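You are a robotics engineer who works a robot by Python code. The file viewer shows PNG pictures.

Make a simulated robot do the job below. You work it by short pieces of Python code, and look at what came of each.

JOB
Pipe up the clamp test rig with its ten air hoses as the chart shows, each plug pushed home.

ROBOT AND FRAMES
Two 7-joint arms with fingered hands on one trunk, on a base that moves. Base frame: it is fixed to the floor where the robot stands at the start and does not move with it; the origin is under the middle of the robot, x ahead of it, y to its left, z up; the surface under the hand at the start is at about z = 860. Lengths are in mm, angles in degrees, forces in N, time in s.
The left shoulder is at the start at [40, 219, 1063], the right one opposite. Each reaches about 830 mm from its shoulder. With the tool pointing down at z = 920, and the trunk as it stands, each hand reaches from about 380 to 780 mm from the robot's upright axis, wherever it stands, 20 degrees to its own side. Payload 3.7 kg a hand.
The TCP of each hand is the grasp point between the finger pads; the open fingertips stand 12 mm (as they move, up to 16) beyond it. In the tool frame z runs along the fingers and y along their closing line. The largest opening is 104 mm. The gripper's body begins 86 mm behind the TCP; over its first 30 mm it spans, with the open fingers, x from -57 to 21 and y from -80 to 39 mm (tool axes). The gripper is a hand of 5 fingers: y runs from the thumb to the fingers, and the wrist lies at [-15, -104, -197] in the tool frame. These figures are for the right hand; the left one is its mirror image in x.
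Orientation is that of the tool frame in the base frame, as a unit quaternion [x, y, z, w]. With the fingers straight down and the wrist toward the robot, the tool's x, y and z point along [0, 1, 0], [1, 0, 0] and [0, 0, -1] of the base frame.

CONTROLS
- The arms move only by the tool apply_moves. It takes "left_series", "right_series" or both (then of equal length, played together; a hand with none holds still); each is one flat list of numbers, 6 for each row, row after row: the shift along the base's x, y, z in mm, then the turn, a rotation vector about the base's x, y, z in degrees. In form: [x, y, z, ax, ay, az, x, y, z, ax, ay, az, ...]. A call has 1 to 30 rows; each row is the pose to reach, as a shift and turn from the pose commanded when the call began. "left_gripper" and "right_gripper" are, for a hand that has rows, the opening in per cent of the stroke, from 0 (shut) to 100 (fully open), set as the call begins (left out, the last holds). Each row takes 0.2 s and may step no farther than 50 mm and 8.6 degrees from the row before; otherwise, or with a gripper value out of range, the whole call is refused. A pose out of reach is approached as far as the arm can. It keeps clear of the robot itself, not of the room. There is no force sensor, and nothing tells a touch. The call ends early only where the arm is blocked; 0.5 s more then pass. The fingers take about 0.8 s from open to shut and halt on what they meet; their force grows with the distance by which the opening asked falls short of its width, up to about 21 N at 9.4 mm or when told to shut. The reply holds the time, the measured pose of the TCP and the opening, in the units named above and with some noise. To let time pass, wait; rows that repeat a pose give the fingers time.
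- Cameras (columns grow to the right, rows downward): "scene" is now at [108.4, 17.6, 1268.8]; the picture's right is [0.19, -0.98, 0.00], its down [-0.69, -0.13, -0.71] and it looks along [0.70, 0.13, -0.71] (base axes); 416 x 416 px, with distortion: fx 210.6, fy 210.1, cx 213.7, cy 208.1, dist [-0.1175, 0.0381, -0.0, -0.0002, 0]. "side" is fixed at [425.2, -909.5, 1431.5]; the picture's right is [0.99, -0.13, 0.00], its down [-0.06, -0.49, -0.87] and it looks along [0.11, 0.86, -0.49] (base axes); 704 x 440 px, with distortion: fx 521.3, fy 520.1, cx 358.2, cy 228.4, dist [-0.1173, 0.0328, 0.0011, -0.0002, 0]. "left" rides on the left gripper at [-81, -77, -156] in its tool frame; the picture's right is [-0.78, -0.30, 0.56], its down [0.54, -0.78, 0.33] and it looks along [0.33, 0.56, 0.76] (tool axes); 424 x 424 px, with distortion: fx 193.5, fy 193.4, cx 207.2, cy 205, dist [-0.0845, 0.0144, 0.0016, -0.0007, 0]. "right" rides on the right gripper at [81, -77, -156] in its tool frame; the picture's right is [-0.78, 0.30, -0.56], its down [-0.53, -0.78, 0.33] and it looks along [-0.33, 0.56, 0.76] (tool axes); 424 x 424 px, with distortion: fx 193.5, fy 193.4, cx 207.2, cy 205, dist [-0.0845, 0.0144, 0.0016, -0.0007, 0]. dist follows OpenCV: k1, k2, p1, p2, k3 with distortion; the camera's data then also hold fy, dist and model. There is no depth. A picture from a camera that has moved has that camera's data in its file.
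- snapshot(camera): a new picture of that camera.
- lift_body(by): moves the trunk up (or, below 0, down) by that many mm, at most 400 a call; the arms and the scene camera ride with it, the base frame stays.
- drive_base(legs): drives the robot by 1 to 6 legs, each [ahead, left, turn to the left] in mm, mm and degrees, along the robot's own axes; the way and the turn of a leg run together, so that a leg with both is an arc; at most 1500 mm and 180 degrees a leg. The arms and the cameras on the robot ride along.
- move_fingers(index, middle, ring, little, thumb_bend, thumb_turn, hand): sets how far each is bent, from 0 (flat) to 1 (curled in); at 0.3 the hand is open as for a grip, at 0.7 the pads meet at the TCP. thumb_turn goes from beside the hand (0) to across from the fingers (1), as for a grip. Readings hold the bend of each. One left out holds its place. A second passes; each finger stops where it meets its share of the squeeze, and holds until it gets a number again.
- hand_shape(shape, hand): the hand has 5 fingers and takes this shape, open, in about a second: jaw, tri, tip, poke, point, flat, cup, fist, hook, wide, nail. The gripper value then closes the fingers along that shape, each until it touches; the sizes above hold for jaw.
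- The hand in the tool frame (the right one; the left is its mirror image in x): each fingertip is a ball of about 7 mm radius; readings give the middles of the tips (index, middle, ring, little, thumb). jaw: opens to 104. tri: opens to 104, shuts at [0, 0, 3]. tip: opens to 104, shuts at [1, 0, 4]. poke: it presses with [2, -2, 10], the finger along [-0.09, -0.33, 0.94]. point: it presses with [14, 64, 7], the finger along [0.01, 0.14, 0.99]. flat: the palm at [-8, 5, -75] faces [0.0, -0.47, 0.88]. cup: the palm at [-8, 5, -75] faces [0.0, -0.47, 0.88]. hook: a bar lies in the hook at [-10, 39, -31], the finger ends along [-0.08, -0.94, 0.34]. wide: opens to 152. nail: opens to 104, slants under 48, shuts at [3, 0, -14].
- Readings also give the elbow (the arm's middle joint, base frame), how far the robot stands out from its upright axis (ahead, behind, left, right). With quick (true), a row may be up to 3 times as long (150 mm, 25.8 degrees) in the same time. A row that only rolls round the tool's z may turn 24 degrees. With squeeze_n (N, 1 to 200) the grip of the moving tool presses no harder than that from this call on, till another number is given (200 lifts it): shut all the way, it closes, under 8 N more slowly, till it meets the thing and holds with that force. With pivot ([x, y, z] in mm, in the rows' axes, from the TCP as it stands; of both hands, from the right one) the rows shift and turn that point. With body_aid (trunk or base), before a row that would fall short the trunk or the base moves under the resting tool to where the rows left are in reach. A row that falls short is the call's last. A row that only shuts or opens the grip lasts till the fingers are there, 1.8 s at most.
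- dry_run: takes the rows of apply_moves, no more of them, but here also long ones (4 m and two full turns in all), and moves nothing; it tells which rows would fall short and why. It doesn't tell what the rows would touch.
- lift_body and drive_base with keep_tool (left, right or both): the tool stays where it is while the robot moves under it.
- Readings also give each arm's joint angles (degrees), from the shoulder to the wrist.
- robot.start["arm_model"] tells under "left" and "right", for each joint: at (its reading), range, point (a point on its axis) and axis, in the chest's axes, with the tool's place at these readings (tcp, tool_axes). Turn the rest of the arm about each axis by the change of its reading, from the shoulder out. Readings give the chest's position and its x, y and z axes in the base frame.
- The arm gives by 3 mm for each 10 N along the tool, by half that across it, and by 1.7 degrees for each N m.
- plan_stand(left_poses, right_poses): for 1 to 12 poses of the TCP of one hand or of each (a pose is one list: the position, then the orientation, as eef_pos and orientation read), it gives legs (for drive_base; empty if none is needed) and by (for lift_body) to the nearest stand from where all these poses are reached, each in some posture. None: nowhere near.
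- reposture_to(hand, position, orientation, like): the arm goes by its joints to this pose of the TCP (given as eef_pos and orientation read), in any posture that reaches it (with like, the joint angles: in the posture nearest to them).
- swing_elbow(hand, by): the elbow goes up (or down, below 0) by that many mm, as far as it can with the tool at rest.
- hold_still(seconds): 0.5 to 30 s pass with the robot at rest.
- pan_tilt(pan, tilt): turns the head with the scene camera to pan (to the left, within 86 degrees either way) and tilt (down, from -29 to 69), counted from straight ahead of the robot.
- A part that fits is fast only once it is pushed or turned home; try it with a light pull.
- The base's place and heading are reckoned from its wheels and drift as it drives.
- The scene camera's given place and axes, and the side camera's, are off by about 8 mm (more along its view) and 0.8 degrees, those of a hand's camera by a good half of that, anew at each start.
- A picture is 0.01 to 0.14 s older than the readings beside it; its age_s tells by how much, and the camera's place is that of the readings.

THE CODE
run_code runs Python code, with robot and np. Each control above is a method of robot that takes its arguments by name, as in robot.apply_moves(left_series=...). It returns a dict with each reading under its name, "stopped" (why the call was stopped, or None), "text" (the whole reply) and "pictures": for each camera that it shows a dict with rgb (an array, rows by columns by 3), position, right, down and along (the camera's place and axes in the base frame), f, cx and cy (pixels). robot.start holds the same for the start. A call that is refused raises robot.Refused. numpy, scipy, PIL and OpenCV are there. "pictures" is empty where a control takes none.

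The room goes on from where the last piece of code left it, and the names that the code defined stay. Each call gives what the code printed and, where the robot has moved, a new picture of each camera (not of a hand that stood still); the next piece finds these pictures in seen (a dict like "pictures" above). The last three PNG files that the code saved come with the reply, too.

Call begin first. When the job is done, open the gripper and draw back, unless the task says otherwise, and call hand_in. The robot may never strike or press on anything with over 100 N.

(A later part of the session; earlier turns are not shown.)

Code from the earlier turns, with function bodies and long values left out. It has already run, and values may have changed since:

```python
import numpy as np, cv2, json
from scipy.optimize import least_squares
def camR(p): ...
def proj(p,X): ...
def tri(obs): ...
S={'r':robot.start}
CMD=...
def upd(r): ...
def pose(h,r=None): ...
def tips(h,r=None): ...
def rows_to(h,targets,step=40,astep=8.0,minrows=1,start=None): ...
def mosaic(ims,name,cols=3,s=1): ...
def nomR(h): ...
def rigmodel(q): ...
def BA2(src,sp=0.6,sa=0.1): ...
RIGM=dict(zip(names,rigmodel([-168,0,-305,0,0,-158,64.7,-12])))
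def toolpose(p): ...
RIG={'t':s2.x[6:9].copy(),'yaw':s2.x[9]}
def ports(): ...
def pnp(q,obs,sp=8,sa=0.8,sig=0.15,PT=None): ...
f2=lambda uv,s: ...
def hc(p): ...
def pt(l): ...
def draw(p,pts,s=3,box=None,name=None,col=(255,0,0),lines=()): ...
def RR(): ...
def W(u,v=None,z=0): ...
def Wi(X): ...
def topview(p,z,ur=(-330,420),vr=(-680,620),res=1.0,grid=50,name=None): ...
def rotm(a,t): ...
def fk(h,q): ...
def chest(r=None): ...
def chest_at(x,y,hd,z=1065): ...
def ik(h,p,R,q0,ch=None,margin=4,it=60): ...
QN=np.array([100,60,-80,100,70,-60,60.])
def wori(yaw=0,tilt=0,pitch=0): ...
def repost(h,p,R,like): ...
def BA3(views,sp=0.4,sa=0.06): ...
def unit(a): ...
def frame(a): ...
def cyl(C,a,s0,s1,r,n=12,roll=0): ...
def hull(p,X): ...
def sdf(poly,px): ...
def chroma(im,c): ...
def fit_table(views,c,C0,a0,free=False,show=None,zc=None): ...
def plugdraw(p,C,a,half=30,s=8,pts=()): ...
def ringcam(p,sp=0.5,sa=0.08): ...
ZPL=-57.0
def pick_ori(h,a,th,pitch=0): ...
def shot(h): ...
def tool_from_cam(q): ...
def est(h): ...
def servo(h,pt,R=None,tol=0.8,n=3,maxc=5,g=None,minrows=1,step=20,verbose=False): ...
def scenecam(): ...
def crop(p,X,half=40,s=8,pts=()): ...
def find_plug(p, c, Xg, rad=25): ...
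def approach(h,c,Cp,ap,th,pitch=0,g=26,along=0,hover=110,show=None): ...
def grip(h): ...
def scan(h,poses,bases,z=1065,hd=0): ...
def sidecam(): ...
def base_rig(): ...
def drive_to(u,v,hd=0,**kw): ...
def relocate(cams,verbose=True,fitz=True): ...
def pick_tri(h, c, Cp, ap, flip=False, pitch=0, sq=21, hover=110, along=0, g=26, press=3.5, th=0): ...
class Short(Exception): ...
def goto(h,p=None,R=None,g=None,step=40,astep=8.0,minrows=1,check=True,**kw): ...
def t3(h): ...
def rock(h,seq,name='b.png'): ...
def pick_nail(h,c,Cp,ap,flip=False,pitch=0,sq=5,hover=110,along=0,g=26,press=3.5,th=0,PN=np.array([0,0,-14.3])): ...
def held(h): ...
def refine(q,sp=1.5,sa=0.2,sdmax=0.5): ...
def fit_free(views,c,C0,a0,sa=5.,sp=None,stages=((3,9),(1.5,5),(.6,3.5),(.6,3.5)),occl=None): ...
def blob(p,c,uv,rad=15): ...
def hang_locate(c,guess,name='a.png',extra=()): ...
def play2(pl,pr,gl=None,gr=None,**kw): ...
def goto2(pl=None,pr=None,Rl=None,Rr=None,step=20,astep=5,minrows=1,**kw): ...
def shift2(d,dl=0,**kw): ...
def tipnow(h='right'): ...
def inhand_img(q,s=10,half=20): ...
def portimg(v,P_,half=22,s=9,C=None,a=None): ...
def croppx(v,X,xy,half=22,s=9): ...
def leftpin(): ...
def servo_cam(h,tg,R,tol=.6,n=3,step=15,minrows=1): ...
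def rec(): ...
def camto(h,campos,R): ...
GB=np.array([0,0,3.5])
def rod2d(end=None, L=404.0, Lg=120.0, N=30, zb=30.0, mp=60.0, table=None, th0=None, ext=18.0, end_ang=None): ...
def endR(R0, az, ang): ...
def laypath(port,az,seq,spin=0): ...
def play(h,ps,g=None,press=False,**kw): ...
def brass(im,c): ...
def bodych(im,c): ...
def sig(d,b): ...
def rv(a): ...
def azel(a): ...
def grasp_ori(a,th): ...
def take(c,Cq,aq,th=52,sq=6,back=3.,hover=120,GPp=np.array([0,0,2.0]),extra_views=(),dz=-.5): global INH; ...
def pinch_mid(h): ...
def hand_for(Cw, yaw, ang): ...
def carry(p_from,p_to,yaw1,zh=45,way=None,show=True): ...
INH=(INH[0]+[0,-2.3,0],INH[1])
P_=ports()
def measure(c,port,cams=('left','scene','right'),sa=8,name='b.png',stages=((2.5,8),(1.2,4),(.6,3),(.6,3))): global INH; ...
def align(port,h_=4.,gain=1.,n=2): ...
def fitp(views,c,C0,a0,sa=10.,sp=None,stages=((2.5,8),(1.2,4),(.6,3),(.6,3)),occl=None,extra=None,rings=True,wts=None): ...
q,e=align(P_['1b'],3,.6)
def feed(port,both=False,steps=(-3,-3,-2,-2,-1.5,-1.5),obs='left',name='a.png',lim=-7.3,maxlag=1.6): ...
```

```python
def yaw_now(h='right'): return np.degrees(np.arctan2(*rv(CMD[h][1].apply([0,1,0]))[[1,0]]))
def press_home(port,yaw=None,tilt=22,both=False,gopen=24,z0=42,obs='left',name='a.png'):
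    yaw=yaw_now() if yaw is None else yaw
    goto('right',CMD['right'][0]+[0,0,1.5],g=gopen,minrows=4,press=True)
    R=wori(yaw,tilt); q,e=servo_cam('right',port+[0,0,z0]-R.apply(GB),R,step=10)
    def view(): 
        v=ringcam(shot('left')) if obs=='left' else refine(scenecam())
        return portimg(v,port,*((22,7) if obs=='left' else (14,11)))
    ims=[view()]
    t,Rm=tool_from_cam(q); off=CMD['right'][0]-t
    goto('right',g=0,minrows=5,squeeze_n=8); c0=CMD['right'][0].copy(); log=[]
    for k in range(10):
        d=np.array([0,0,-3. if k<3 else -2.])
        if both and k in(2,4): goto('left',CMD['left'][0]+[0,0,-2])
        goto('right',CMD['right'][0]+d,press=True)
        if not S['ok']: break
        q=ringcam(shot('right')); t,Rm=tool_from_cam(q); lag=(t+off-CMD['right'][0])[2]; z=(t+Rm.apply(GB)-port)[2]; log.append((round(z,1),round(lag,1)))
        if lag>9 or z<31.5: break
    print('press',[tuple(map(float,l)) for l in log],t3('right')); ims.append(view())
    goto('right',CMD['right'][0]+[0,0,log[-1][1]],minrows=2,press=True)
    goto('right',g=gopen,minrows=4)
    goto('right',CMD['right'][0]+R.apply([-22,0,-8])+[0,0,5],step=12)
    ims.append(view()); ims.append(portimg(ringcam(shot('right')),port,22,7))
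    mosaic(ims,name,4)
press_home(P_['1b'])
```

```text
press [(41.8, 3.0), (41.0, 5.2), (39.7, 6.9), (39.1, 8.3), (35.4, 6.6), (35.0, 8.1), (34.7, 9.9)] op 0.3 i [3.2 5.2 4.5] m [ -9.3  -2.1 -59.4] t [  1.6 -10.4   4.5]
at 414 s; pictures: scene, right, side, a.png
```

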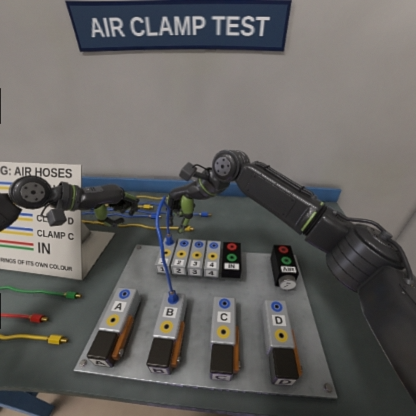

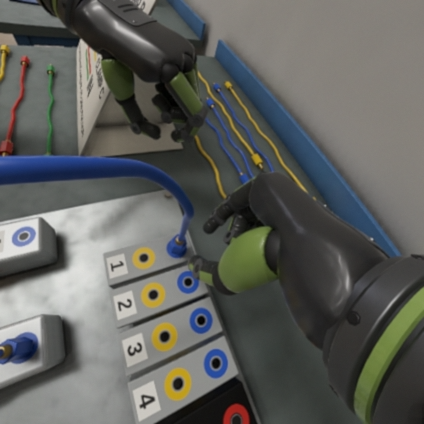

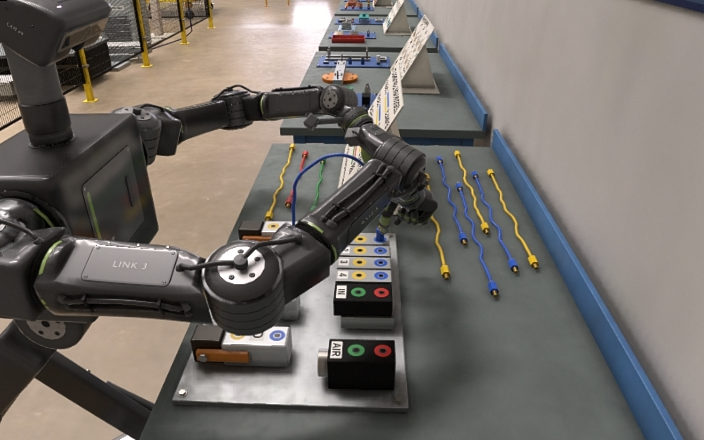

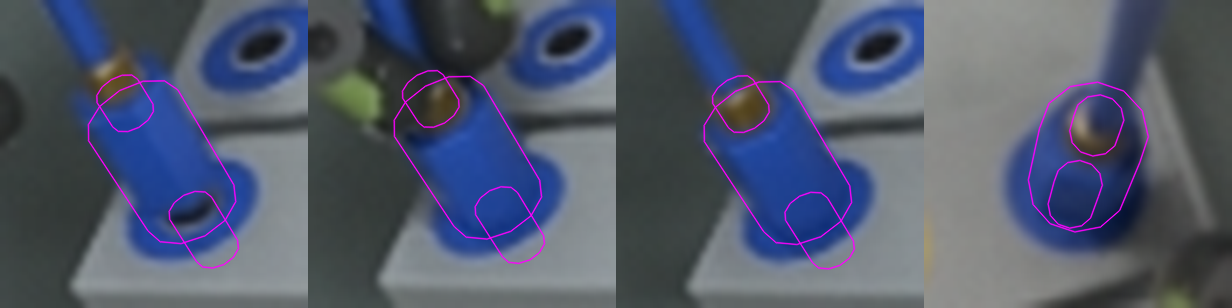

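```python
DONE=[('Bb','1b')]
_arch={}
def arch(a,b):
    if (a,b) not in _arch:
        A,B=RIGM[a],RIGM[b]; d=(B-A)*[1,1,0]; r=np.linalg.norm(d); L=404. if a[-1] in 'by' else 274.
        x,z,t,th=rod2d((r,B[2]-A[2]+12),L=L,th0=np.linspace(.05,3.1,30),end_ang=np.pi)
        _arch[a,b]=A+np.outer(np.r_[0,0,x],d/r)+np.outer(np.r_[10,30,z],[0,0,1])
    return _arch[a,b]
def segd(P_,a,b):
    d=b-a; t=np.clip((P_-a)@d/max(d@d,1e-9),0,1); return np.linalg.norm(P_-a-np.outer(t,d),axis=1)
g_=np.linspace(0,1,12)
CHART=np.array([[-103+155*s,v,-65+265*s] for s in g_ for v in np.linspace(203,625,22)]+[[u,v,-65+s*(u+103)*1.2] for s in g_ for u in np.linspace(-100,75,8) for v in (235,590)])
BLK=np.array([[u,v,0] for u in np.linspace(-78,17,6) for v in list(np.linspace(-190,18,12))+[-283,-305,-327]]+[[u,v+dv,-12] for u in np.linspace(-285,-143,8) for v in(65,-45,-155,-265) for dv in(-19,19)])
def body(h,q,ch):
    c,C=ch; t,Rm,pts,_=fk(h,q); pts=Wi(pts@C.T+c); t=Wi(C@t+c); Rm=RR().inv().as_matrix()@C@Rm; s=np.array([1 if h=='right' else -1,1,1.]); T=lambda x:t+Rm@(np.array(x)*s)
    return {'upper':(pts[1],pts[3],55),'fore':(pts[3],pts[5],45),'wrist':(pts[5],T([-15,-55,-130]),45),'cam':(T([85,-85,-168]),T([85,-85,-168]),25),'rod':(T([85,-85,-168]),T([15,-75,-160]),8),
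            'palmA':(T([-3,-35,-112]),T([5,30,-78]),19),'palmB':(T([-35,-35,-112]),T([-40,30,-80]),19),'knuck':(T([-8,40,-45]),T([-45,38,-50]),14),'thumb':(T([0,-38,-85]),T([0,-35,-45]),15)}
def clear(h,q,ch,extra=()):
    B=body(h,q,ch); out={}
    obs={'chart':CHART,'blk':BLK}; obs.update({a+b:arch(a,b) for a,b in list(DONE)+list(extra)})
    for k,Pn in obs.items():
        m=min((segd(Pn,a,b).min()-r,n) for n,(a,b,r) in B.items()); out[k]=m
    out['table']=min((min(x[2] if x[0]>-320-r else 999 for x in np.linspace(a,b,6))-r+65,n) for n,(a,b,r) in B.items())
    return out
def fmt(o,lim=25): return ' '.join(f'{k}:{n}{d:.0f}' for k,(d,n) in sorted(o.items(),key=lambda kv:kv[1][0]) if d<lim) or 'clear'
def tryp(h,tp,R,base=None,z=None,q0=None,extra=(),lim=25):
    ch=chest() if base is None else chest_at(*W(base[0],base[1])[:2],RIG['yaw']+(base[2] if len(base)>2 else 0),z or chest()[0][2])
    q,e,pts=ik(h,tp,R,q0 if q0 is not None else QN,ch)
    return (f'short{e:.0f} ' if e>1 else '')+fmt(clear(h,q,ch,extra),lim)+f' j4={q[3]:.0f}'
for b,z in [((-525,-150),1070),((-525,0),1070),((-525,60),1070),((-525,0),1200),((-480,50),1200),((-430,50),1230),((-400,50),1230)]:
    print(b,z,{k:tryp('left',W(u,v,-71),wori(0,0),b,z,extra=ex) for k,(u,v,ex) in {'Y1':(127,-20,[]),'B2':(211,-75,[('By','1y')]),'Y3':(311,18,[('By','1y'),('Ab','2b')]),'B1':(181,105,[('Ay','2y'),('Ab','2b')])}.items()})
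print(S['r']['trunk travel left (down, up)'],S['r']['chest position'])
sv=scenecam(); draw(sv,W(arch('Bb','1b')),3,(100,150,300,350),'a.png'); draw(sidecam(),W(arch('Bb','1b')),3,(230,120,430,320),'b.png');
```

```text
(-525, -150) 1070 {'Y1': 'Bb1b:fore-26 table:thumb24 j4=73', 'B2': 'By1y:fore-42 Bb1b:fore-31 table:thumb24 j4=22', 'Y3': 'short83 table:thumb-10 Ab2b:fore-5 Bb1b:fore22 j4=26', 'B1': 'chart:fore13 table:thumb24 j4=52'}
(-525, 0) 1070 {'Y1': 'Bb1b:fore-23 table:thumb24 j4=57', 'B2': 'short45 Bb1b:fore-21 By1y:fore-5 table:thumb9 j4=6', 'Y3': 'short105 table:thumb-16 j4=26', 'B1': 'chart:fore-9 table:thumb24 j4=49'}
(-525, 60) 1070 {'Y1': 'Bb1b:fore-24 table:thumb24 j4=43', 'B2': 'short90 table:thumb1 j4=6', 'Y3': 'short124 table:thumb-23 j4=6', 'B1': 'chart:fore-12 table:thumb24 j4=41'}
(-525, 0) 1200 {'Y1': 'Bb1b:fore-24 table:thumb24 j4=46', 'B2': 'short70 Bb1b:fore-24 By1y:fore-5 table:thumb6 j4=6', 'Y3': 'short174 table:thumb-16 j4=21', 'B1': 'chart:fore7 table:thumb24 j4=36'}
(-480, 50) 1200 {'Y1': 'Bb1b:fore-20 table:thumb24 j4=55', 'B2': 'short39 Bb1b:fore-13 By1y:fore15 j4=20', 'Y3': 'short88 table:thumb8 j4=6', 'B1': 'chart:fore-18 table:thumb24 j4=54'}
(-430, 50) 1230 {'Y1': 'Bb1b:fore-18 table:thumb24 j4=67', 'B2': 'short16 Bb1b:fore-0 j4=25', 'Y3': 'short57 table:thumb13 j4=7', 'B1': 'chart:fore-32 table:thumb24 j4=69'}
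(-400, 50) 1230 {'Y1': 'Bb1b:fore-16 table:thumb24 j4=76', 'B2': 'Bb1b:fore8 table:thumb24 j4=29', 'Y3': 'short32 table:knuck4 j4=6', 'B1': 'chart:fore-36 table:thumb24 j4=78'}
[-332.0, 139.0] [49.2, -133.3, 1094.7]
at 414 s; pictures: a.png, b.png
```

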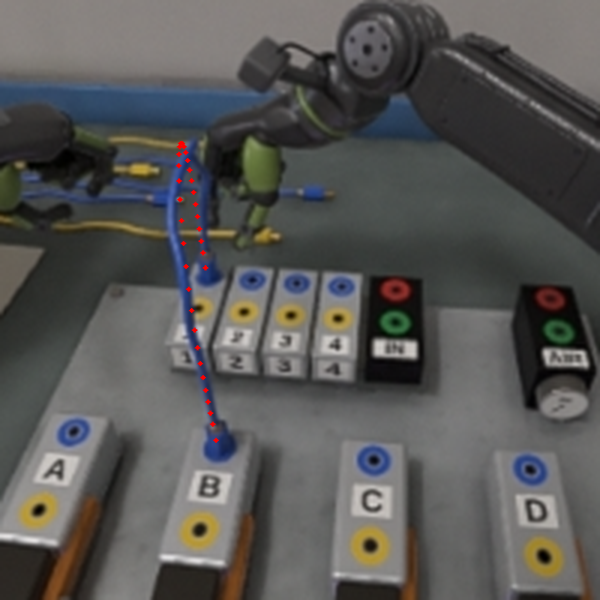

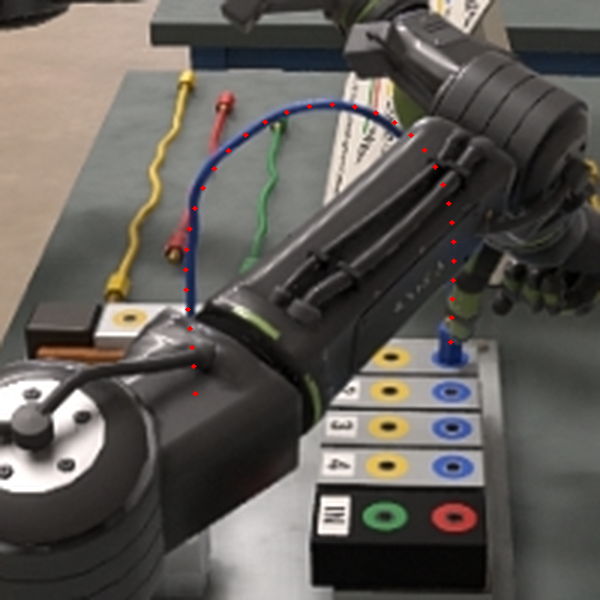

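```python
for b,z in [((-525,-150),1095),((-480,-150),1095),((-480,-200),1095),((-480,-100),1095),((-480,-150),1200),((-440,-150),1200),((-440,-200),1200),((-410,-200),1220),((-410,-250),1220)]:
    print(b,z,{k:tryp('left',W(u,v,-71),wori(0,0),b,z,extra=ex,lim=23) for k,(u,v,ex) in {'Y2':(239,155,[]),'B1':(181,105,[('Ay','2y'),('Ab','2b'),('By','1y')])}.items()})
for b,z in [((-525,-150),1095),((-480,-150),1095),((-480,-50),1095),((-480,50),1095),((-440,0),1200),((-440,100),1200),((-410,100),1220),((-410,0),1220)]:
    print(b,z,{k:tryp('right',W(u,v,-71),wori(0,0),b,z,extra=ex,lim=23) for k,(u,v,ex) in {'Y1':(127,-20,[]),'B2':(211,-75,[]),'B3':(266,3,[]),'Y3':(311,18,[]),'st':(300,-540,[])}.items()})
```

```text
(-525, -150) 1095 {'Y2': 'short15 table:thumb23 j4=6', 'B1': 'chart:fore14 j4=51'}
(-480, -150) 1095 {'Y2': 'chart:fore-25 j4=40', 'B1': 'chart:fore-1 j4=70'}
(-480, -200) 1095 {'Y2': 'chart:fore-7 j4=32', 'B1': 'chart:fore10 j4=67'}
(-480, -100) 1095 {'Y2': 'chart:fore-35 j4=44', 'B1': 'chart:fore-10 j4=71'}
(-480, -150) 1200 {'Y2': 'chart:fore-9 j4=24', 'B1': 'chart:fore9 j4=62'}
(-440, -150) 1200 {'Y2': 'chart:fore-32 j4=51', 'B1': 'chart:fore-2 j4=76'}
(-440, -200) 1200 {'Y2': 'chart:fore-19 j4=45', 'B1': 'chart:fore9 j4=73'}
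(-410, -200) 1220 {'Y2': 'chart:fore-26 j4=56', 'B1': 'chart:fore4 j4=80'}
(-410, -250) 1220 {'Y2': 'chart:fore-11 j4=49', 'B1': 'chart:fore15 j4=76'}
(-525, -150) 1095 {'Y1': 'short8 Bb1b:fore2 j4=29', 'B2': 'short49 table:thumb8 j4=6', 'B3': 'short145 table:thumb-18 j4=6', 'Y3': 'short188 table:thumb-35 j4=6', 'st': 'short99 table:thumb-14 j4=26'}
(-480, -150) 1095 {'Y1': 'Bb1b:wrist-0 j4=48', 'B2': 'short6 clear j4=16', 'B3': 'short117 table:thumb-5 j4=6', 'Y3': 'short158 table:thumb-20 j4=6', 'st': 'short54 table:thumb5 j4=26'}
(-480, -50) 1095 {'Y1': 'Bb1b:wrist-0 j4=70', 'B2': 'clear j4=45', 'B3': 'short47 table:thumb9 j4=6', 'Y3': 'short93 table:thumb-7 j4=6', 'st': 'short86 table:thumb-6 j4=26'}
(-480, 50) 1095 {'Y1': 'Bb1b:fore-0 j4=82', 'B2': 'clear j4=57', 'B3': 'short38 Bb1b:upper9 table:thumb22 j4=13', 'Y3': 'short62 Bb1b:upper-7 table:thumb1 j4=6', 'st': 'short132 table:thumb-21 j4=6'}
(-440, 0) 1200 {'Y1': 'Bb1b:wrist-0 j4=82', 'B2': 'clear j4=61', 'B3': 'short7 Bb1b:fore7 j4=6', 'Y3': 'short61 table:thumb7 j4=6', 'st': 'short97 table:thumb-4 j4=6'}
(-440, 100) 1200 {'Y1': 'Bb1b:fore-0 j4=90', 'B2': 'clear j4=67', 'B3': 'clear j4=35', 'Y3': 'short108 Bb1b:upper-4 j4=13', 'st': 'short150 table:thumb-10 j4=6'}
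(-410, 100) 1220 {'Y1': 'Bb1b:wrist-0 j4=96', 'B2': 'clear j4=74', 'B3': 'clear j4=49', 'Y3': 'short4 Bb1b:upper-13 j4=6', 'st': 'short130 table:thumb-2 j4=6'}
(-410, 0) 1220 {'Y1': 'Bb1b:wrist-0 j4=87', 'B2': 'clear j4=69', 'B3': 'clear j4=31', 'Y3': 'short36 table:knuck9 j4=6', 'st': 'short76 table:thumb4 j4=6'}
at 414 s; pictures: none, as the robot has not moved
```

```python
def nailpose(h,u,v,th,yaw=0,pitch=0):
    R=wori(yaw,th,pitch); return W(u,v,ZPL)-R.apply([2.2 if h=='right' else -2.2,0,-14.3]),R
for b,z in [((-525,-150),1095),((-500,-150),1095),((-480,-150),1095),((-480,-100),1095),((-480,-50),1095),((-480,-100),1180)]:
    print(b,z,{(k,th):tryp('left',*nailpose('left',u,v,th),b,z,extra=ex,lim=30) for k,(u,v,ex) in {'Y2':(239,155,[]),'B1':(181,105,[('Ay','2y'),('Ab','2b'),('By','1y')])}.items() for th in ((18,26) if k=='Y2' else (6,12))})
```

```text
(-525, -150) 1095 {('Y2', 18): 'short10 table:thumb21 j4=13', ('Y2', 26): 'short10 table:thumb20 j4=15', ('B1', 6): 'table:thumb24 chart:fore27 j4=52', ('B1', 12): 'table:thumb23 j4=52'}
(-500, -150) 1095 {('Y2', 18): 'table:thumb23 chart:fore28 j4=30', ('Y2', 26): 'table:thumb22 j4=30', ('B1', 6): 'chart:fore18 table:thumb24 j4=63', ('B1', 12): 'table:thumb23 j4=63'}
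(-480, -150) 1095 {('Y2', 18): 'chart:fore10 table:thumb23 j4=44', ('Y2', 26): 'table:thumb22 chart:fore26 j4=45', ('B1', 6): 'chart:fore11 table:thumb24 j4=71', ('B1', 12): 'chart:fore23 table:thumb23 j4=71'}
(-480, -100) 1095 {('Y2', 18): 'chart:fore-3 table:thumb23 j4=45', ('Y2', 26): 'chart:fore13 table:thumb22 j4=45', ('B1', 6): 'chart:fore1 table:thumb24 j4=71', ('B1', 12): 'chart:fore12 table:thumb24 j4=71'}
(-480, -50) 1095 {('Y2', 18): 'chart:fore-13 table:thumb23 j4=44', ('Y2', 26): 'chart:fore4 table:thumb22 j4=42', ('B1', 6): 'chart:fore-8 table:thumb24 j4=70', ('B1', 12): 'chart:fore3 table:thumb23 j4=68'}
(-480, -100) 1180 {('Y2', 18): 'chart:fore11 table:thumb23 j4=36', ('Y2', 26): 'table:thumb22 j4=34', ('B1', 6): 'chart:fore10 table:thumb24 j4=65', ('B1', 12): 'chart:fore23 table:thumb23 j4=65'}
at 414 s; pictures: none, as the robot has not moved
```

```python
def pathclear(h,ps,extra=(),every=1):
    q=np.array(S['r'][h+'_joint angles'],float); ch=chest(); best={}
    for i,(p,R) in enumerate(ps):
        q,e,pts=ik(h,p,R,q,ch,margin=2,it=25)
        for k,v in clear(h,q,ch,extra).items():
            if k not in best or v[0]<best[k][0]: best[k]=v
    return best
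def go(h,p=None,R=None,g=None,step=40,astep=8,hard=6,soft=-15,quiet=False,**kw):
    p=CMD[h][0] if p is None else np.array(p,float); R=R or CMD[h][1]
    o=pathclear(h,rows_to(h,[(p,R)],30,8))
    bad=[k for k,(d,n) in o.items() if d<(hard if k in('chart','table') else 0 if k=='blk' else soft)]
    if bad: raise Short('path: '+fmt(o))
    r=goto(h,p,R,g=g,step=step,astep=astep,**kw)
    now=clear(h,S['r'][h+'_joint angles'],chest()); s=fmt(now,15)
    if s!='clear' and not quiet: print('  near',h,s)
    if not S['ok']: raise Short('move ended off target')
    return r
RPARK=lambda:(W(-120,-430,160),wori(15,30))
go('right',W(20,-150,130),wori(40,25)); go('right',*RPARK())
go('left',W(-30,110,280),wori(-20,0,10),g=26)
drive_to(-497,-150)
relocate([scenecam(),hc(shot('left')),hc(shot('right'))])
dv=sidecam(); Cg=find_plug(dv,'y',W(239,155,ZPL)); Cp,ap,e,x=fit_table([dv],'y',Cg,RR().apply([0,-1,0])); print(Wi(Cp),rv(ap),e)
tp,R=nailpose('left',239,155,26)
go('left',tp+RR().apply([-70,0,300]),R); go('left',tp+RR().apply([-10,0,120]),R); print(S['r']['left_joint angles'],fmt(clear('left',S['r']['left_joint angles'],chest()),60))
```

```text
base [-496.9 -150.7   -0.1]
relocate [17, 9, 8] [ 0.1 -0.4  0.2  0. ] 13.5
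relocate [17, 9, 9] [ 0.1  0.  -0.   0. ] 14.0
[239.2 158.  -57. ] [-0.1 -1.   0. ] 0.189693379285379
[92.2, 23.7, -80.1, 44.2, 49.0, -71.0, 14.7] chart:fore46
at 424 s; pictures: scene, right, left, side
```

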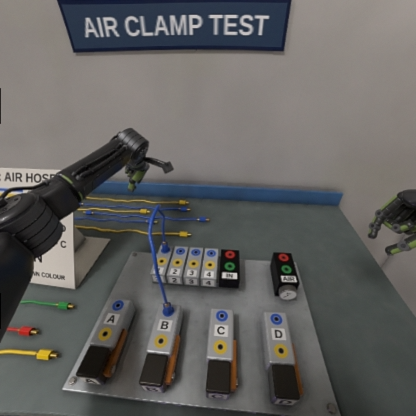

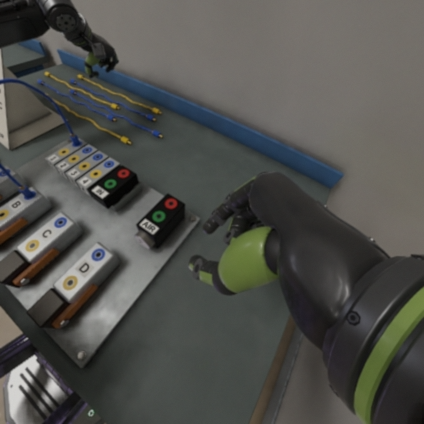

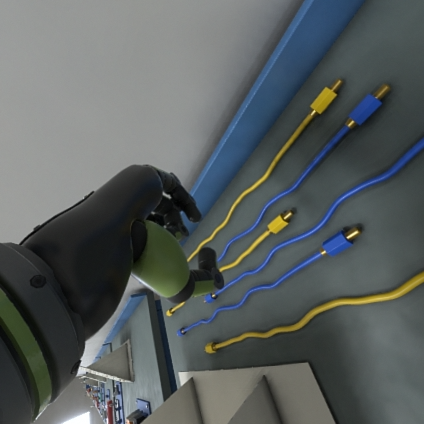

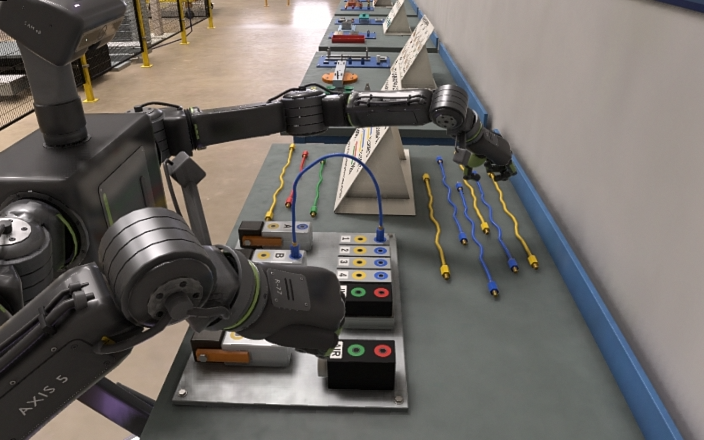

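```python
go('left',CMD['left'][0]+RR().apply([-70,0,180])); go('left',W(-110,130,260),wori(-10,-25))
for b in [(-497,-150),(-497,-80),(-525,-80),(-560,-80),(-590,-80),(-590,-150),(-620,-100)]:
    print(b,'pick',tryp('right',*nailpose('right',127,-20,12),b,lim=20),'| top',[tryp('right',W(-218,-45,440),wori(y,-62),b) for y in (0,45,80)],'| L',[tryp('left',W(-218,-45,5),wori(y,-25),b) for y in (-30,0,20)])
```

```text
(-497, -150) pick table:knuck19 j4=51 | top ['short89 clear j4=59', 'clear j4=70', 'clear j4=94'] | L ['short32 Bb1b:palmA-4 j4=140', 'short77 Bb1b:palmA17 j4=140', 'short88 Bb1b:palmA-11 j4=140']
(-497, -80) pick table:knuck19 j4=66 | top ['short78 clear j4=62', 'clear j4=86', 'clear j4=103'] | L ['short30 Bb1b:palmA-11 j4=140', 'short62 Bb1b:palmA-13 j4=140', 'short56 Bb1b:palmA-9 j4=140']
(-525, -80) pick table:knuck19 j4=55 | top ['short58 clear j4=57', 'clear j4=85', 'clear j4=102'] | L ['short11 Bb1b:knuck-9 j4=140', 'short45 Bb1b:palmA-7 j4=140', 'short43 Bb1b:palmA-3 j4=140']
(-560, -80) pick table:knuck19 j4=37 | top ['short43 clear j4=58', 'clear j4=83', 'clear j4=100'] | L ['Bb1b:knuck-2 j4=136', 'short23 Bb1b:palmA3 j4=140', 'short25 Bb1b:palmA14 j4=140']
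(-590, -80) pick short6 clear j4=6 | top ['short37 clear j4=55', 'clear j4=80', 'clear j4=97'] | L ['Bb1b:knuck-2 j4=130', 'short2 Bb1b:knuck17 j4=140', 'short6 clear j4=140']
(-590, -150) pick short41 table:knuck0 blk:wrist11 j4=6 | top ['short80 clear j4=56', 'clear j4=64', 'clear j4=88'] | L ['Bb1b:knuck-2 j4=131', 'short13 Bb1b:knuck13 j4=140', 'short28 Bb1b:palmA15 j4=140']
(-620, -100) pick short46 Bb1b:cam-16 blk:wrist-9 table:knuck-1 j4=6 | top ['short52 clear j4=52', 'clear j4=73', 'clear j4=92'] | L ['Bb1b:knuck-2 j4=124', 'Bb1b:knuck19 j4=136', 'clear j4=138']
at 429 s; pictures: scene, left, side
```

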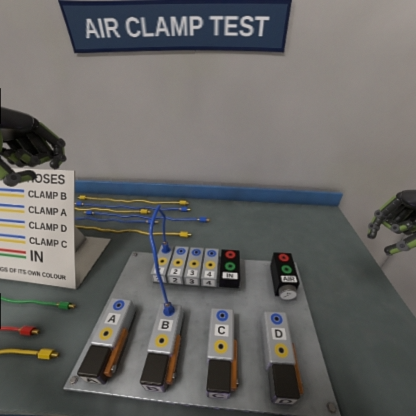

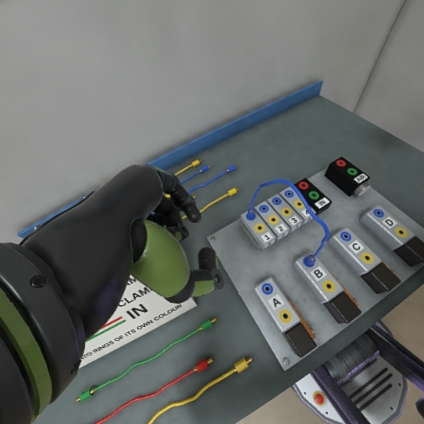

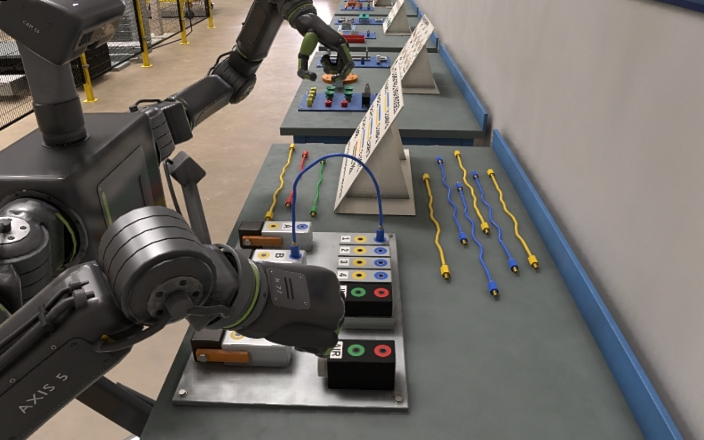

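```python
def fetch(h,c,uv,th,hover=130,sq=5,g=26,press=3.5,pitch=0,a0=(0,-1,0),via=None,along=0.):
    # th: tilt (+: fingers to the left); plug on the table near rig position uv, pointing along a0
    PN=np.array([2.2 if h=='right' else -2.2,0,-14.3])
    Cp=W(uv[0],uv[1],ZPL); ap=RR().apply(a0)
    def O(a): return wori(azel(a)[0]+90,th,pitch)
    if via is not None: go(h,via,O(ap),g=g)
    go(h,Cp-O(ap).apply(PN)+[0,0,hover],O(ap),g=g)
    p=shot(h); q=hc(p); Cg=find_plug(q,c,Cp,18); C0,a0_,e,x=fit_table([q],c,Cg,ap)
    flat_=lambda C,a:np.r_[(C[2]-Cp[2])/.05,a[2]/.002]
    go(h,C0-O(ap).apply(PN)+[0,0,32],O(ap),step=25,quiet=True)
    p=shot(h); q=hc(p); C1,a1,e=fitp([q],c,C0,ap,sa=4,extra=flat_,rings=False)
    print('plug',Wi(C1),azel(a1),(C1-C0).round(1),round(e,3))
    S['off'][h]=np.clip(CMD[h][0]-p['avg'][0],-3,3); ims=[plugdraw(q,C1,a1,30,6)]
    if np.linalg.norm(C1-C0)>6: mosaic(ims,'a.png'); raise Short('plug fit unsure')
    Rp=O(a1); tg=C1+along*a1-Rp.apply(PN)
    p=servo(h,tg+[0,0,7],Rp); q=hc(p); ims.append(plugdraw(q,C1,a1,30,6))
    goto(h,tg+S['off'][h]+[0,0,-press],minrows=2); (t,R),p=est(h); print('down',R.inv().apply(t-tg),(t-tg)[2].round(1))
    goto(h,g=0,minrows=5,squeeze_n=sq); print(t3(h))
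    goto(h,CMD[h][0]+[0,0,20],step=8); print(t3(h))
    ims.append(crop(hc(shot(h)),pose(h)[0]+pose(h)[1].apply(PN),30,6)); ims.append(crop(sidecam(),C1+[0,0,15],18,10)); mosaic(ims,'a.png',4)
    return C1,a1
upd(robot.hand_shape(shape='nail',hand='right'))
fetch('right','y',(127,-20),14,via=W(70,-200,150))
```

```text
plug [127.3 -18.6 -57. ] (np.float64(-89.3), np.float64(0.0)) [-0.2  1.4 -0. ] 0.204
down [-1.5  1.2  1.9] -2.2
op 15.3 i [  2.5  15.7 -13.5] m [ -8.9  -3.6 -53.1] t [  2.6 -13.8 -14.4]
op 15.3 i [  2.5  15.7 -13.5] m [ -8.9  -3.6 -53.1] t [  2.6 -13.8 -14.4]
at 441 s; pictures: scene, right, side, a.png
```

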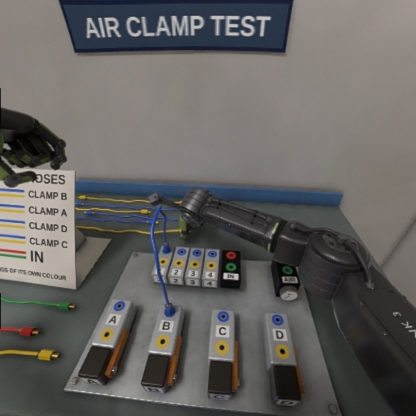

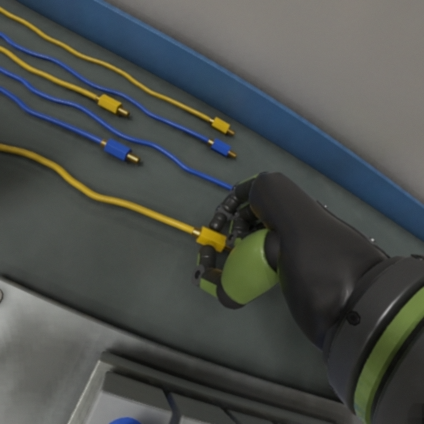

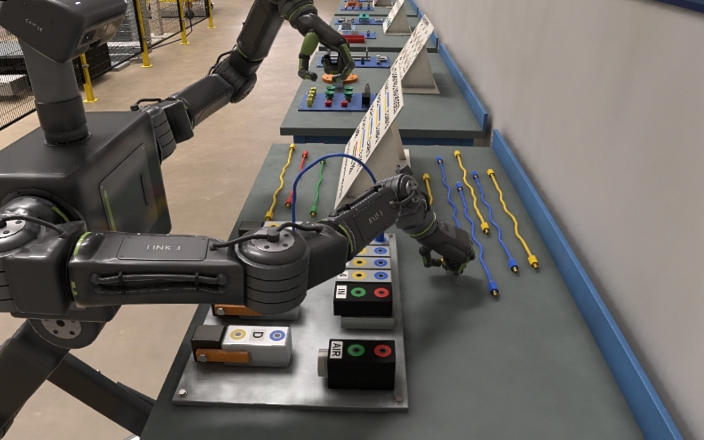

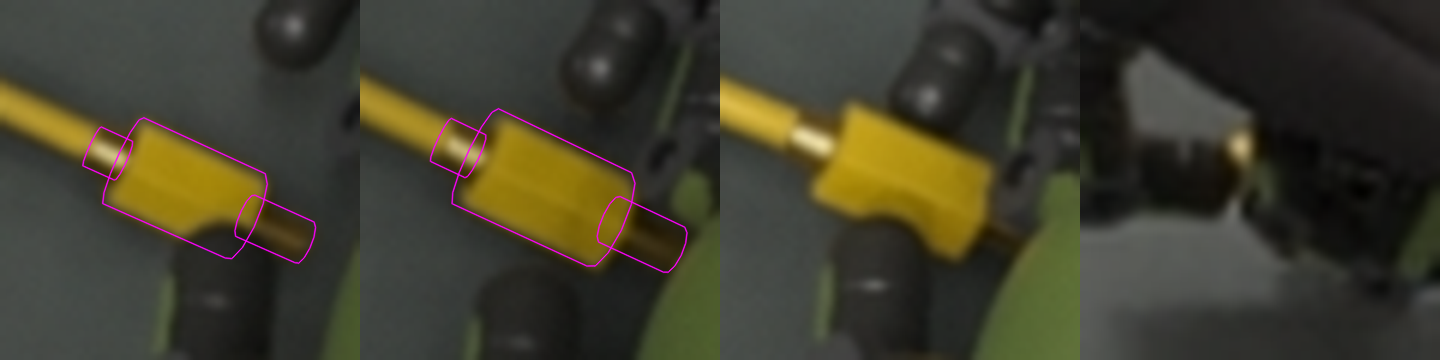

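```python
def follow(h,way,PN=None,step=22,astep=5,show='a.png'):
    PN=np.array([2.2 if h=='right' else -2.2,0,-14.3]) if PN is None else PN; ims=[]
    for (u,v,z,yaw,t_) in way:
        R=wori(yaw,t_); go(h,W(u,v,z)-R.apply(PN),R,step=step,astep=astep)
        T=tips(h); print(round(T[0][1]-T[4][1],1),end=' ')
        if show: ims.append(crop(hc(shot(h)),pose(h)[0]+pose(h)[1].apply(PN),25,5))
        if not held(h): print('LOST'); break
    print()
    if show: mosaic(ims,show,len(ims))
follow('right',[(125,-60,-10,0,-6),(120,-120,55,0,-22),(115,-170,145,8,-36),(110,-190,245,22,-48),(100,-190,345,38,-58),(80,-180,510,50,-65)])
print(S['r']['right_joint angles'])
```

```text
29.5 29.5 29.5 29.5 27.9 26.9 
[137.5, -1.7, -80.5, 41.3, 67.4, -79.2, -31.4]
at 452 s; pictures: scene, right, side, a.png
```

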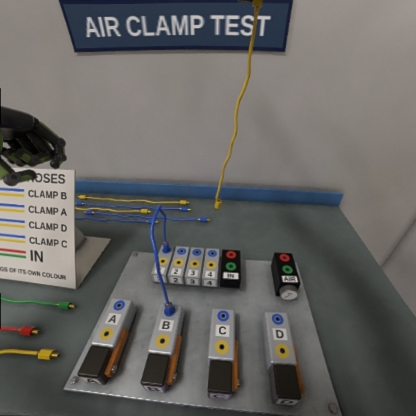

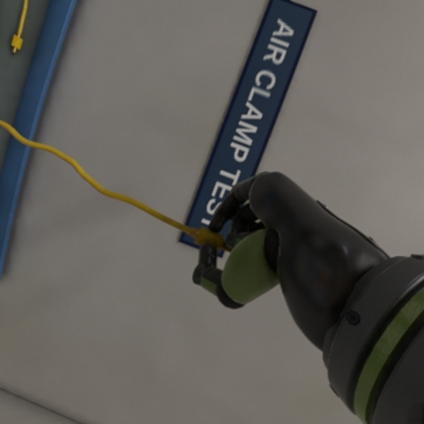

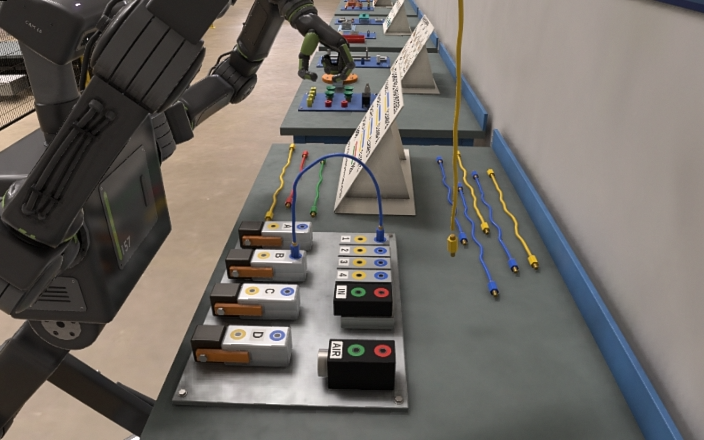

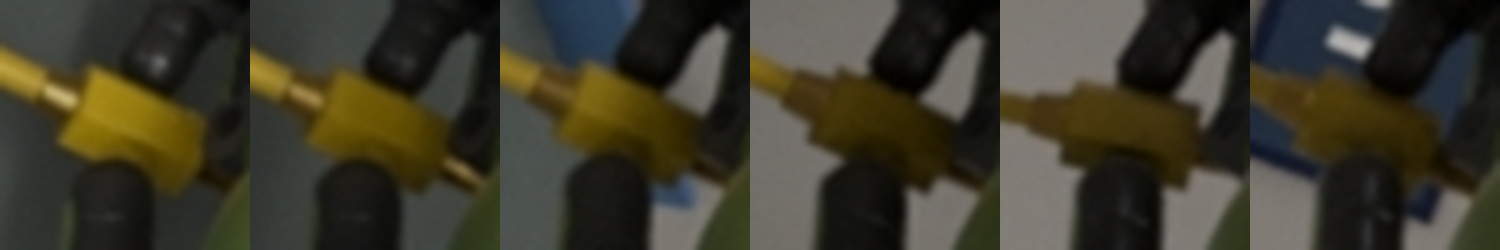

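```python
def pin(h): t,R=pose(h); return t+R.apply([2.2 if h=='right' else -2.2,0,-14.3])
def hang_locate(c,guess,name='a.png',cams=('scene','side'),rad=18):
    vs=[{'right':lambda:ringcam(shot('right')),'left':lambda:ringcam(shot('left')),'scene':lambda:refine(scenecam()),'side':lambda:refine(sidecam())}[k]() for k in cams]
    ob=[(v,blob(v,c,proj(v,guess)[0],rad)) for v in vs]; X,e=tri(ob)
    C,a,e2=fitp(vs,c,X,[0,0,-1],sa=8)
    print('hang',Wi(C),rv(a)[:2]*57.3,e,round(e2,3))
    if name: mosaic([plugdraw(v,C,a,16,10) for v in vs],name,len(vs))
    return C,a
Ch,ah=hang_locate('y',tri([(scenecam(),(218,204)),(sidecam(),(452,244))])[0],name=None); HO=rv(Ch-pin('right')); print(HO)
R=wori(50,-65); go('right',W(-85,-200,510)-R.apply([2.2,0,-14.3]),R,step=20)
drive_to(-630,-80)
upd(robot.pan_tilt(pan=0,tilt=45)); upd(robot.hand_shape(shape='tip',hand='left'))
relocate([scenecam(),hc(shot('left'))])
port=ports()['By']
go('right',CMD['right'][0]+(port+[0,0,62]-RR().apply(HO)-pin('right')),step=15); upd(robot.hold_still(seconds=2)); print(t3('right'))
Ch,ah=hang_locate('y',port+[0,0,62],rad=10)
```

```text
hang [  78.5 -153.3   68.2] [  0.5 -10.9] [4.7 4.7] 0.289
[   1.    26.6 -441.2]
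base [-627.1  -82.9   -0.2]
relocate [11, 10] [-0.  -0.1 -0.6 -0. ] 3.8
relocate [10, 10] [-0.  0.  0.  0.] 3.2
op 12.6 i [  2.5  14.5 -13.2] m [ -8.9  -3.6 -53.1] t [  2.8 -13.1 -15.4]
hang [-226.3  -49.8   24.9] [-46.7  29.7] [10.8 10.8] 0.568
at 471 s; pictures: scene, right, left, side, a.png
```

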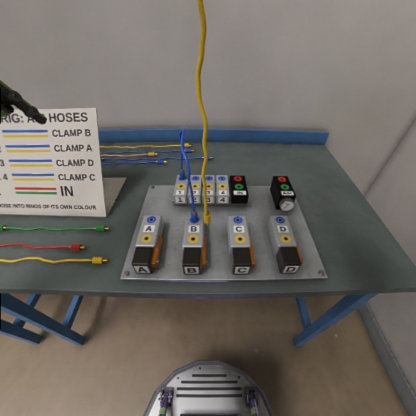

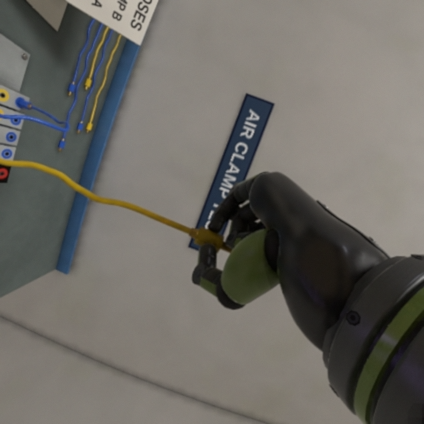

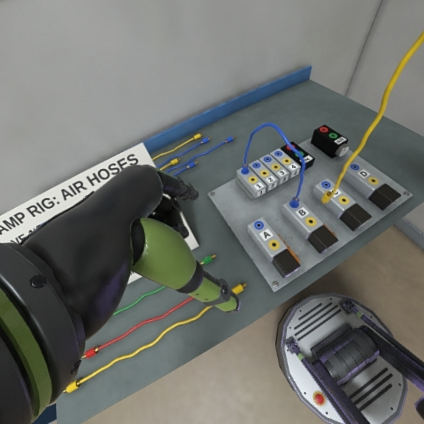

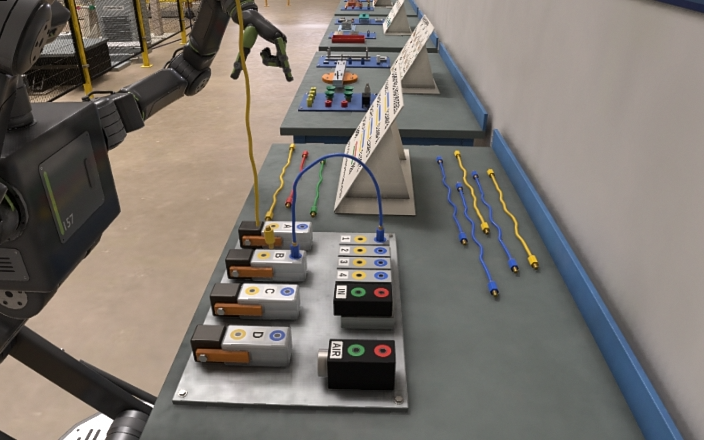

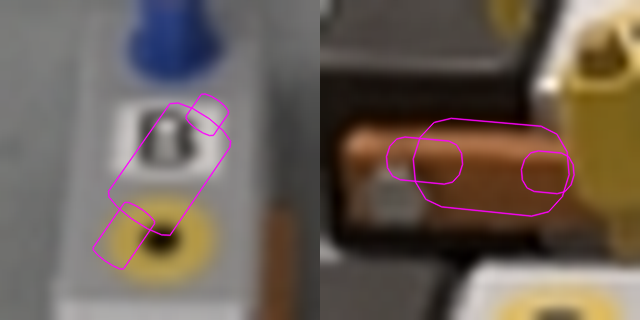

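```python
for k in range(3):
    upd(robot.hold_still(seconds=8)); L=[]
    for i in range(4):
        upd(robot.hold_still(seconds=.5)); v=scenecam(); L.append(blob(v,'y',proj(v,port+[0,0,62])[0],14))
    print(S['r']['clock'],np.array(L).T.tolist())
```

```text
484.7 [[204.0, 204.0, 204.0, 204.0], [220.0, 220.0, 220.0, 220.0]]
494.7 [[202.0, 202.0, 202.0, 202.0], [218.0, 218.0, 218.0, 218.0]]
504.8 [[204.0, 204.0, 204.0, 204.0], [220.0, 220.0, 220.0, 220.0]]
at 505 s; pictures: scene, side
```

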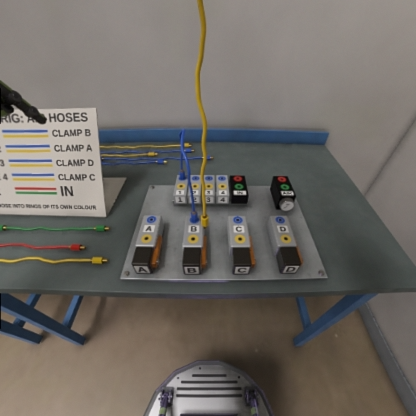

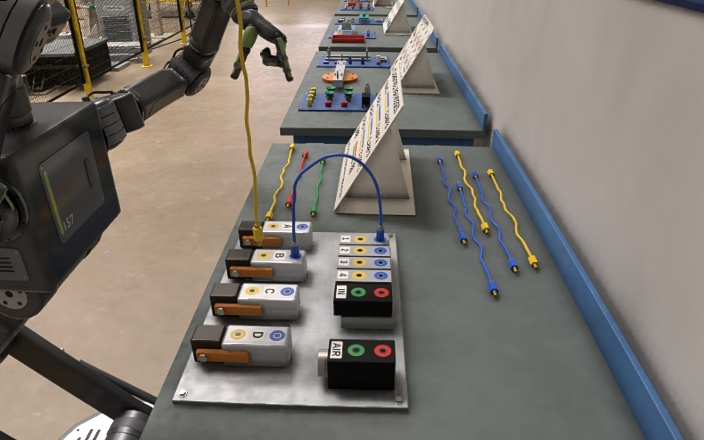

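```python
g0=tri([(scenecam(),(204,221)),(sidecam(),(258,234))]); print(Wi(g0[0]),g0[1])
for i in range(4):
    upd(robot.hold_still(seconds=.7)); Ch,ah=hang_locate('y',g0[0],cams=('scene','side','left'),rad=8)
```

```text
[-217.2  -73.3   49.4] [0.4 0.4]
hang [-217.7  -73.7   50.8] [ 3. -4.] [4.  3.3 1.3] 0.264
hang [-217.7  -73.7   50.8] [ 3.  -3.8] [4.  3.2 1.3] 0.266
hang [-217.7  -73.7   50.7] [ 2.5 -3.8] [4.  3.2 1.3] 0.266
hang [-217.7  -73.7   51. ] [ 2.7 -3.8] [4.  3.2 1.3] 0.264
at 508 s; pictures: scene, side, a.png
```

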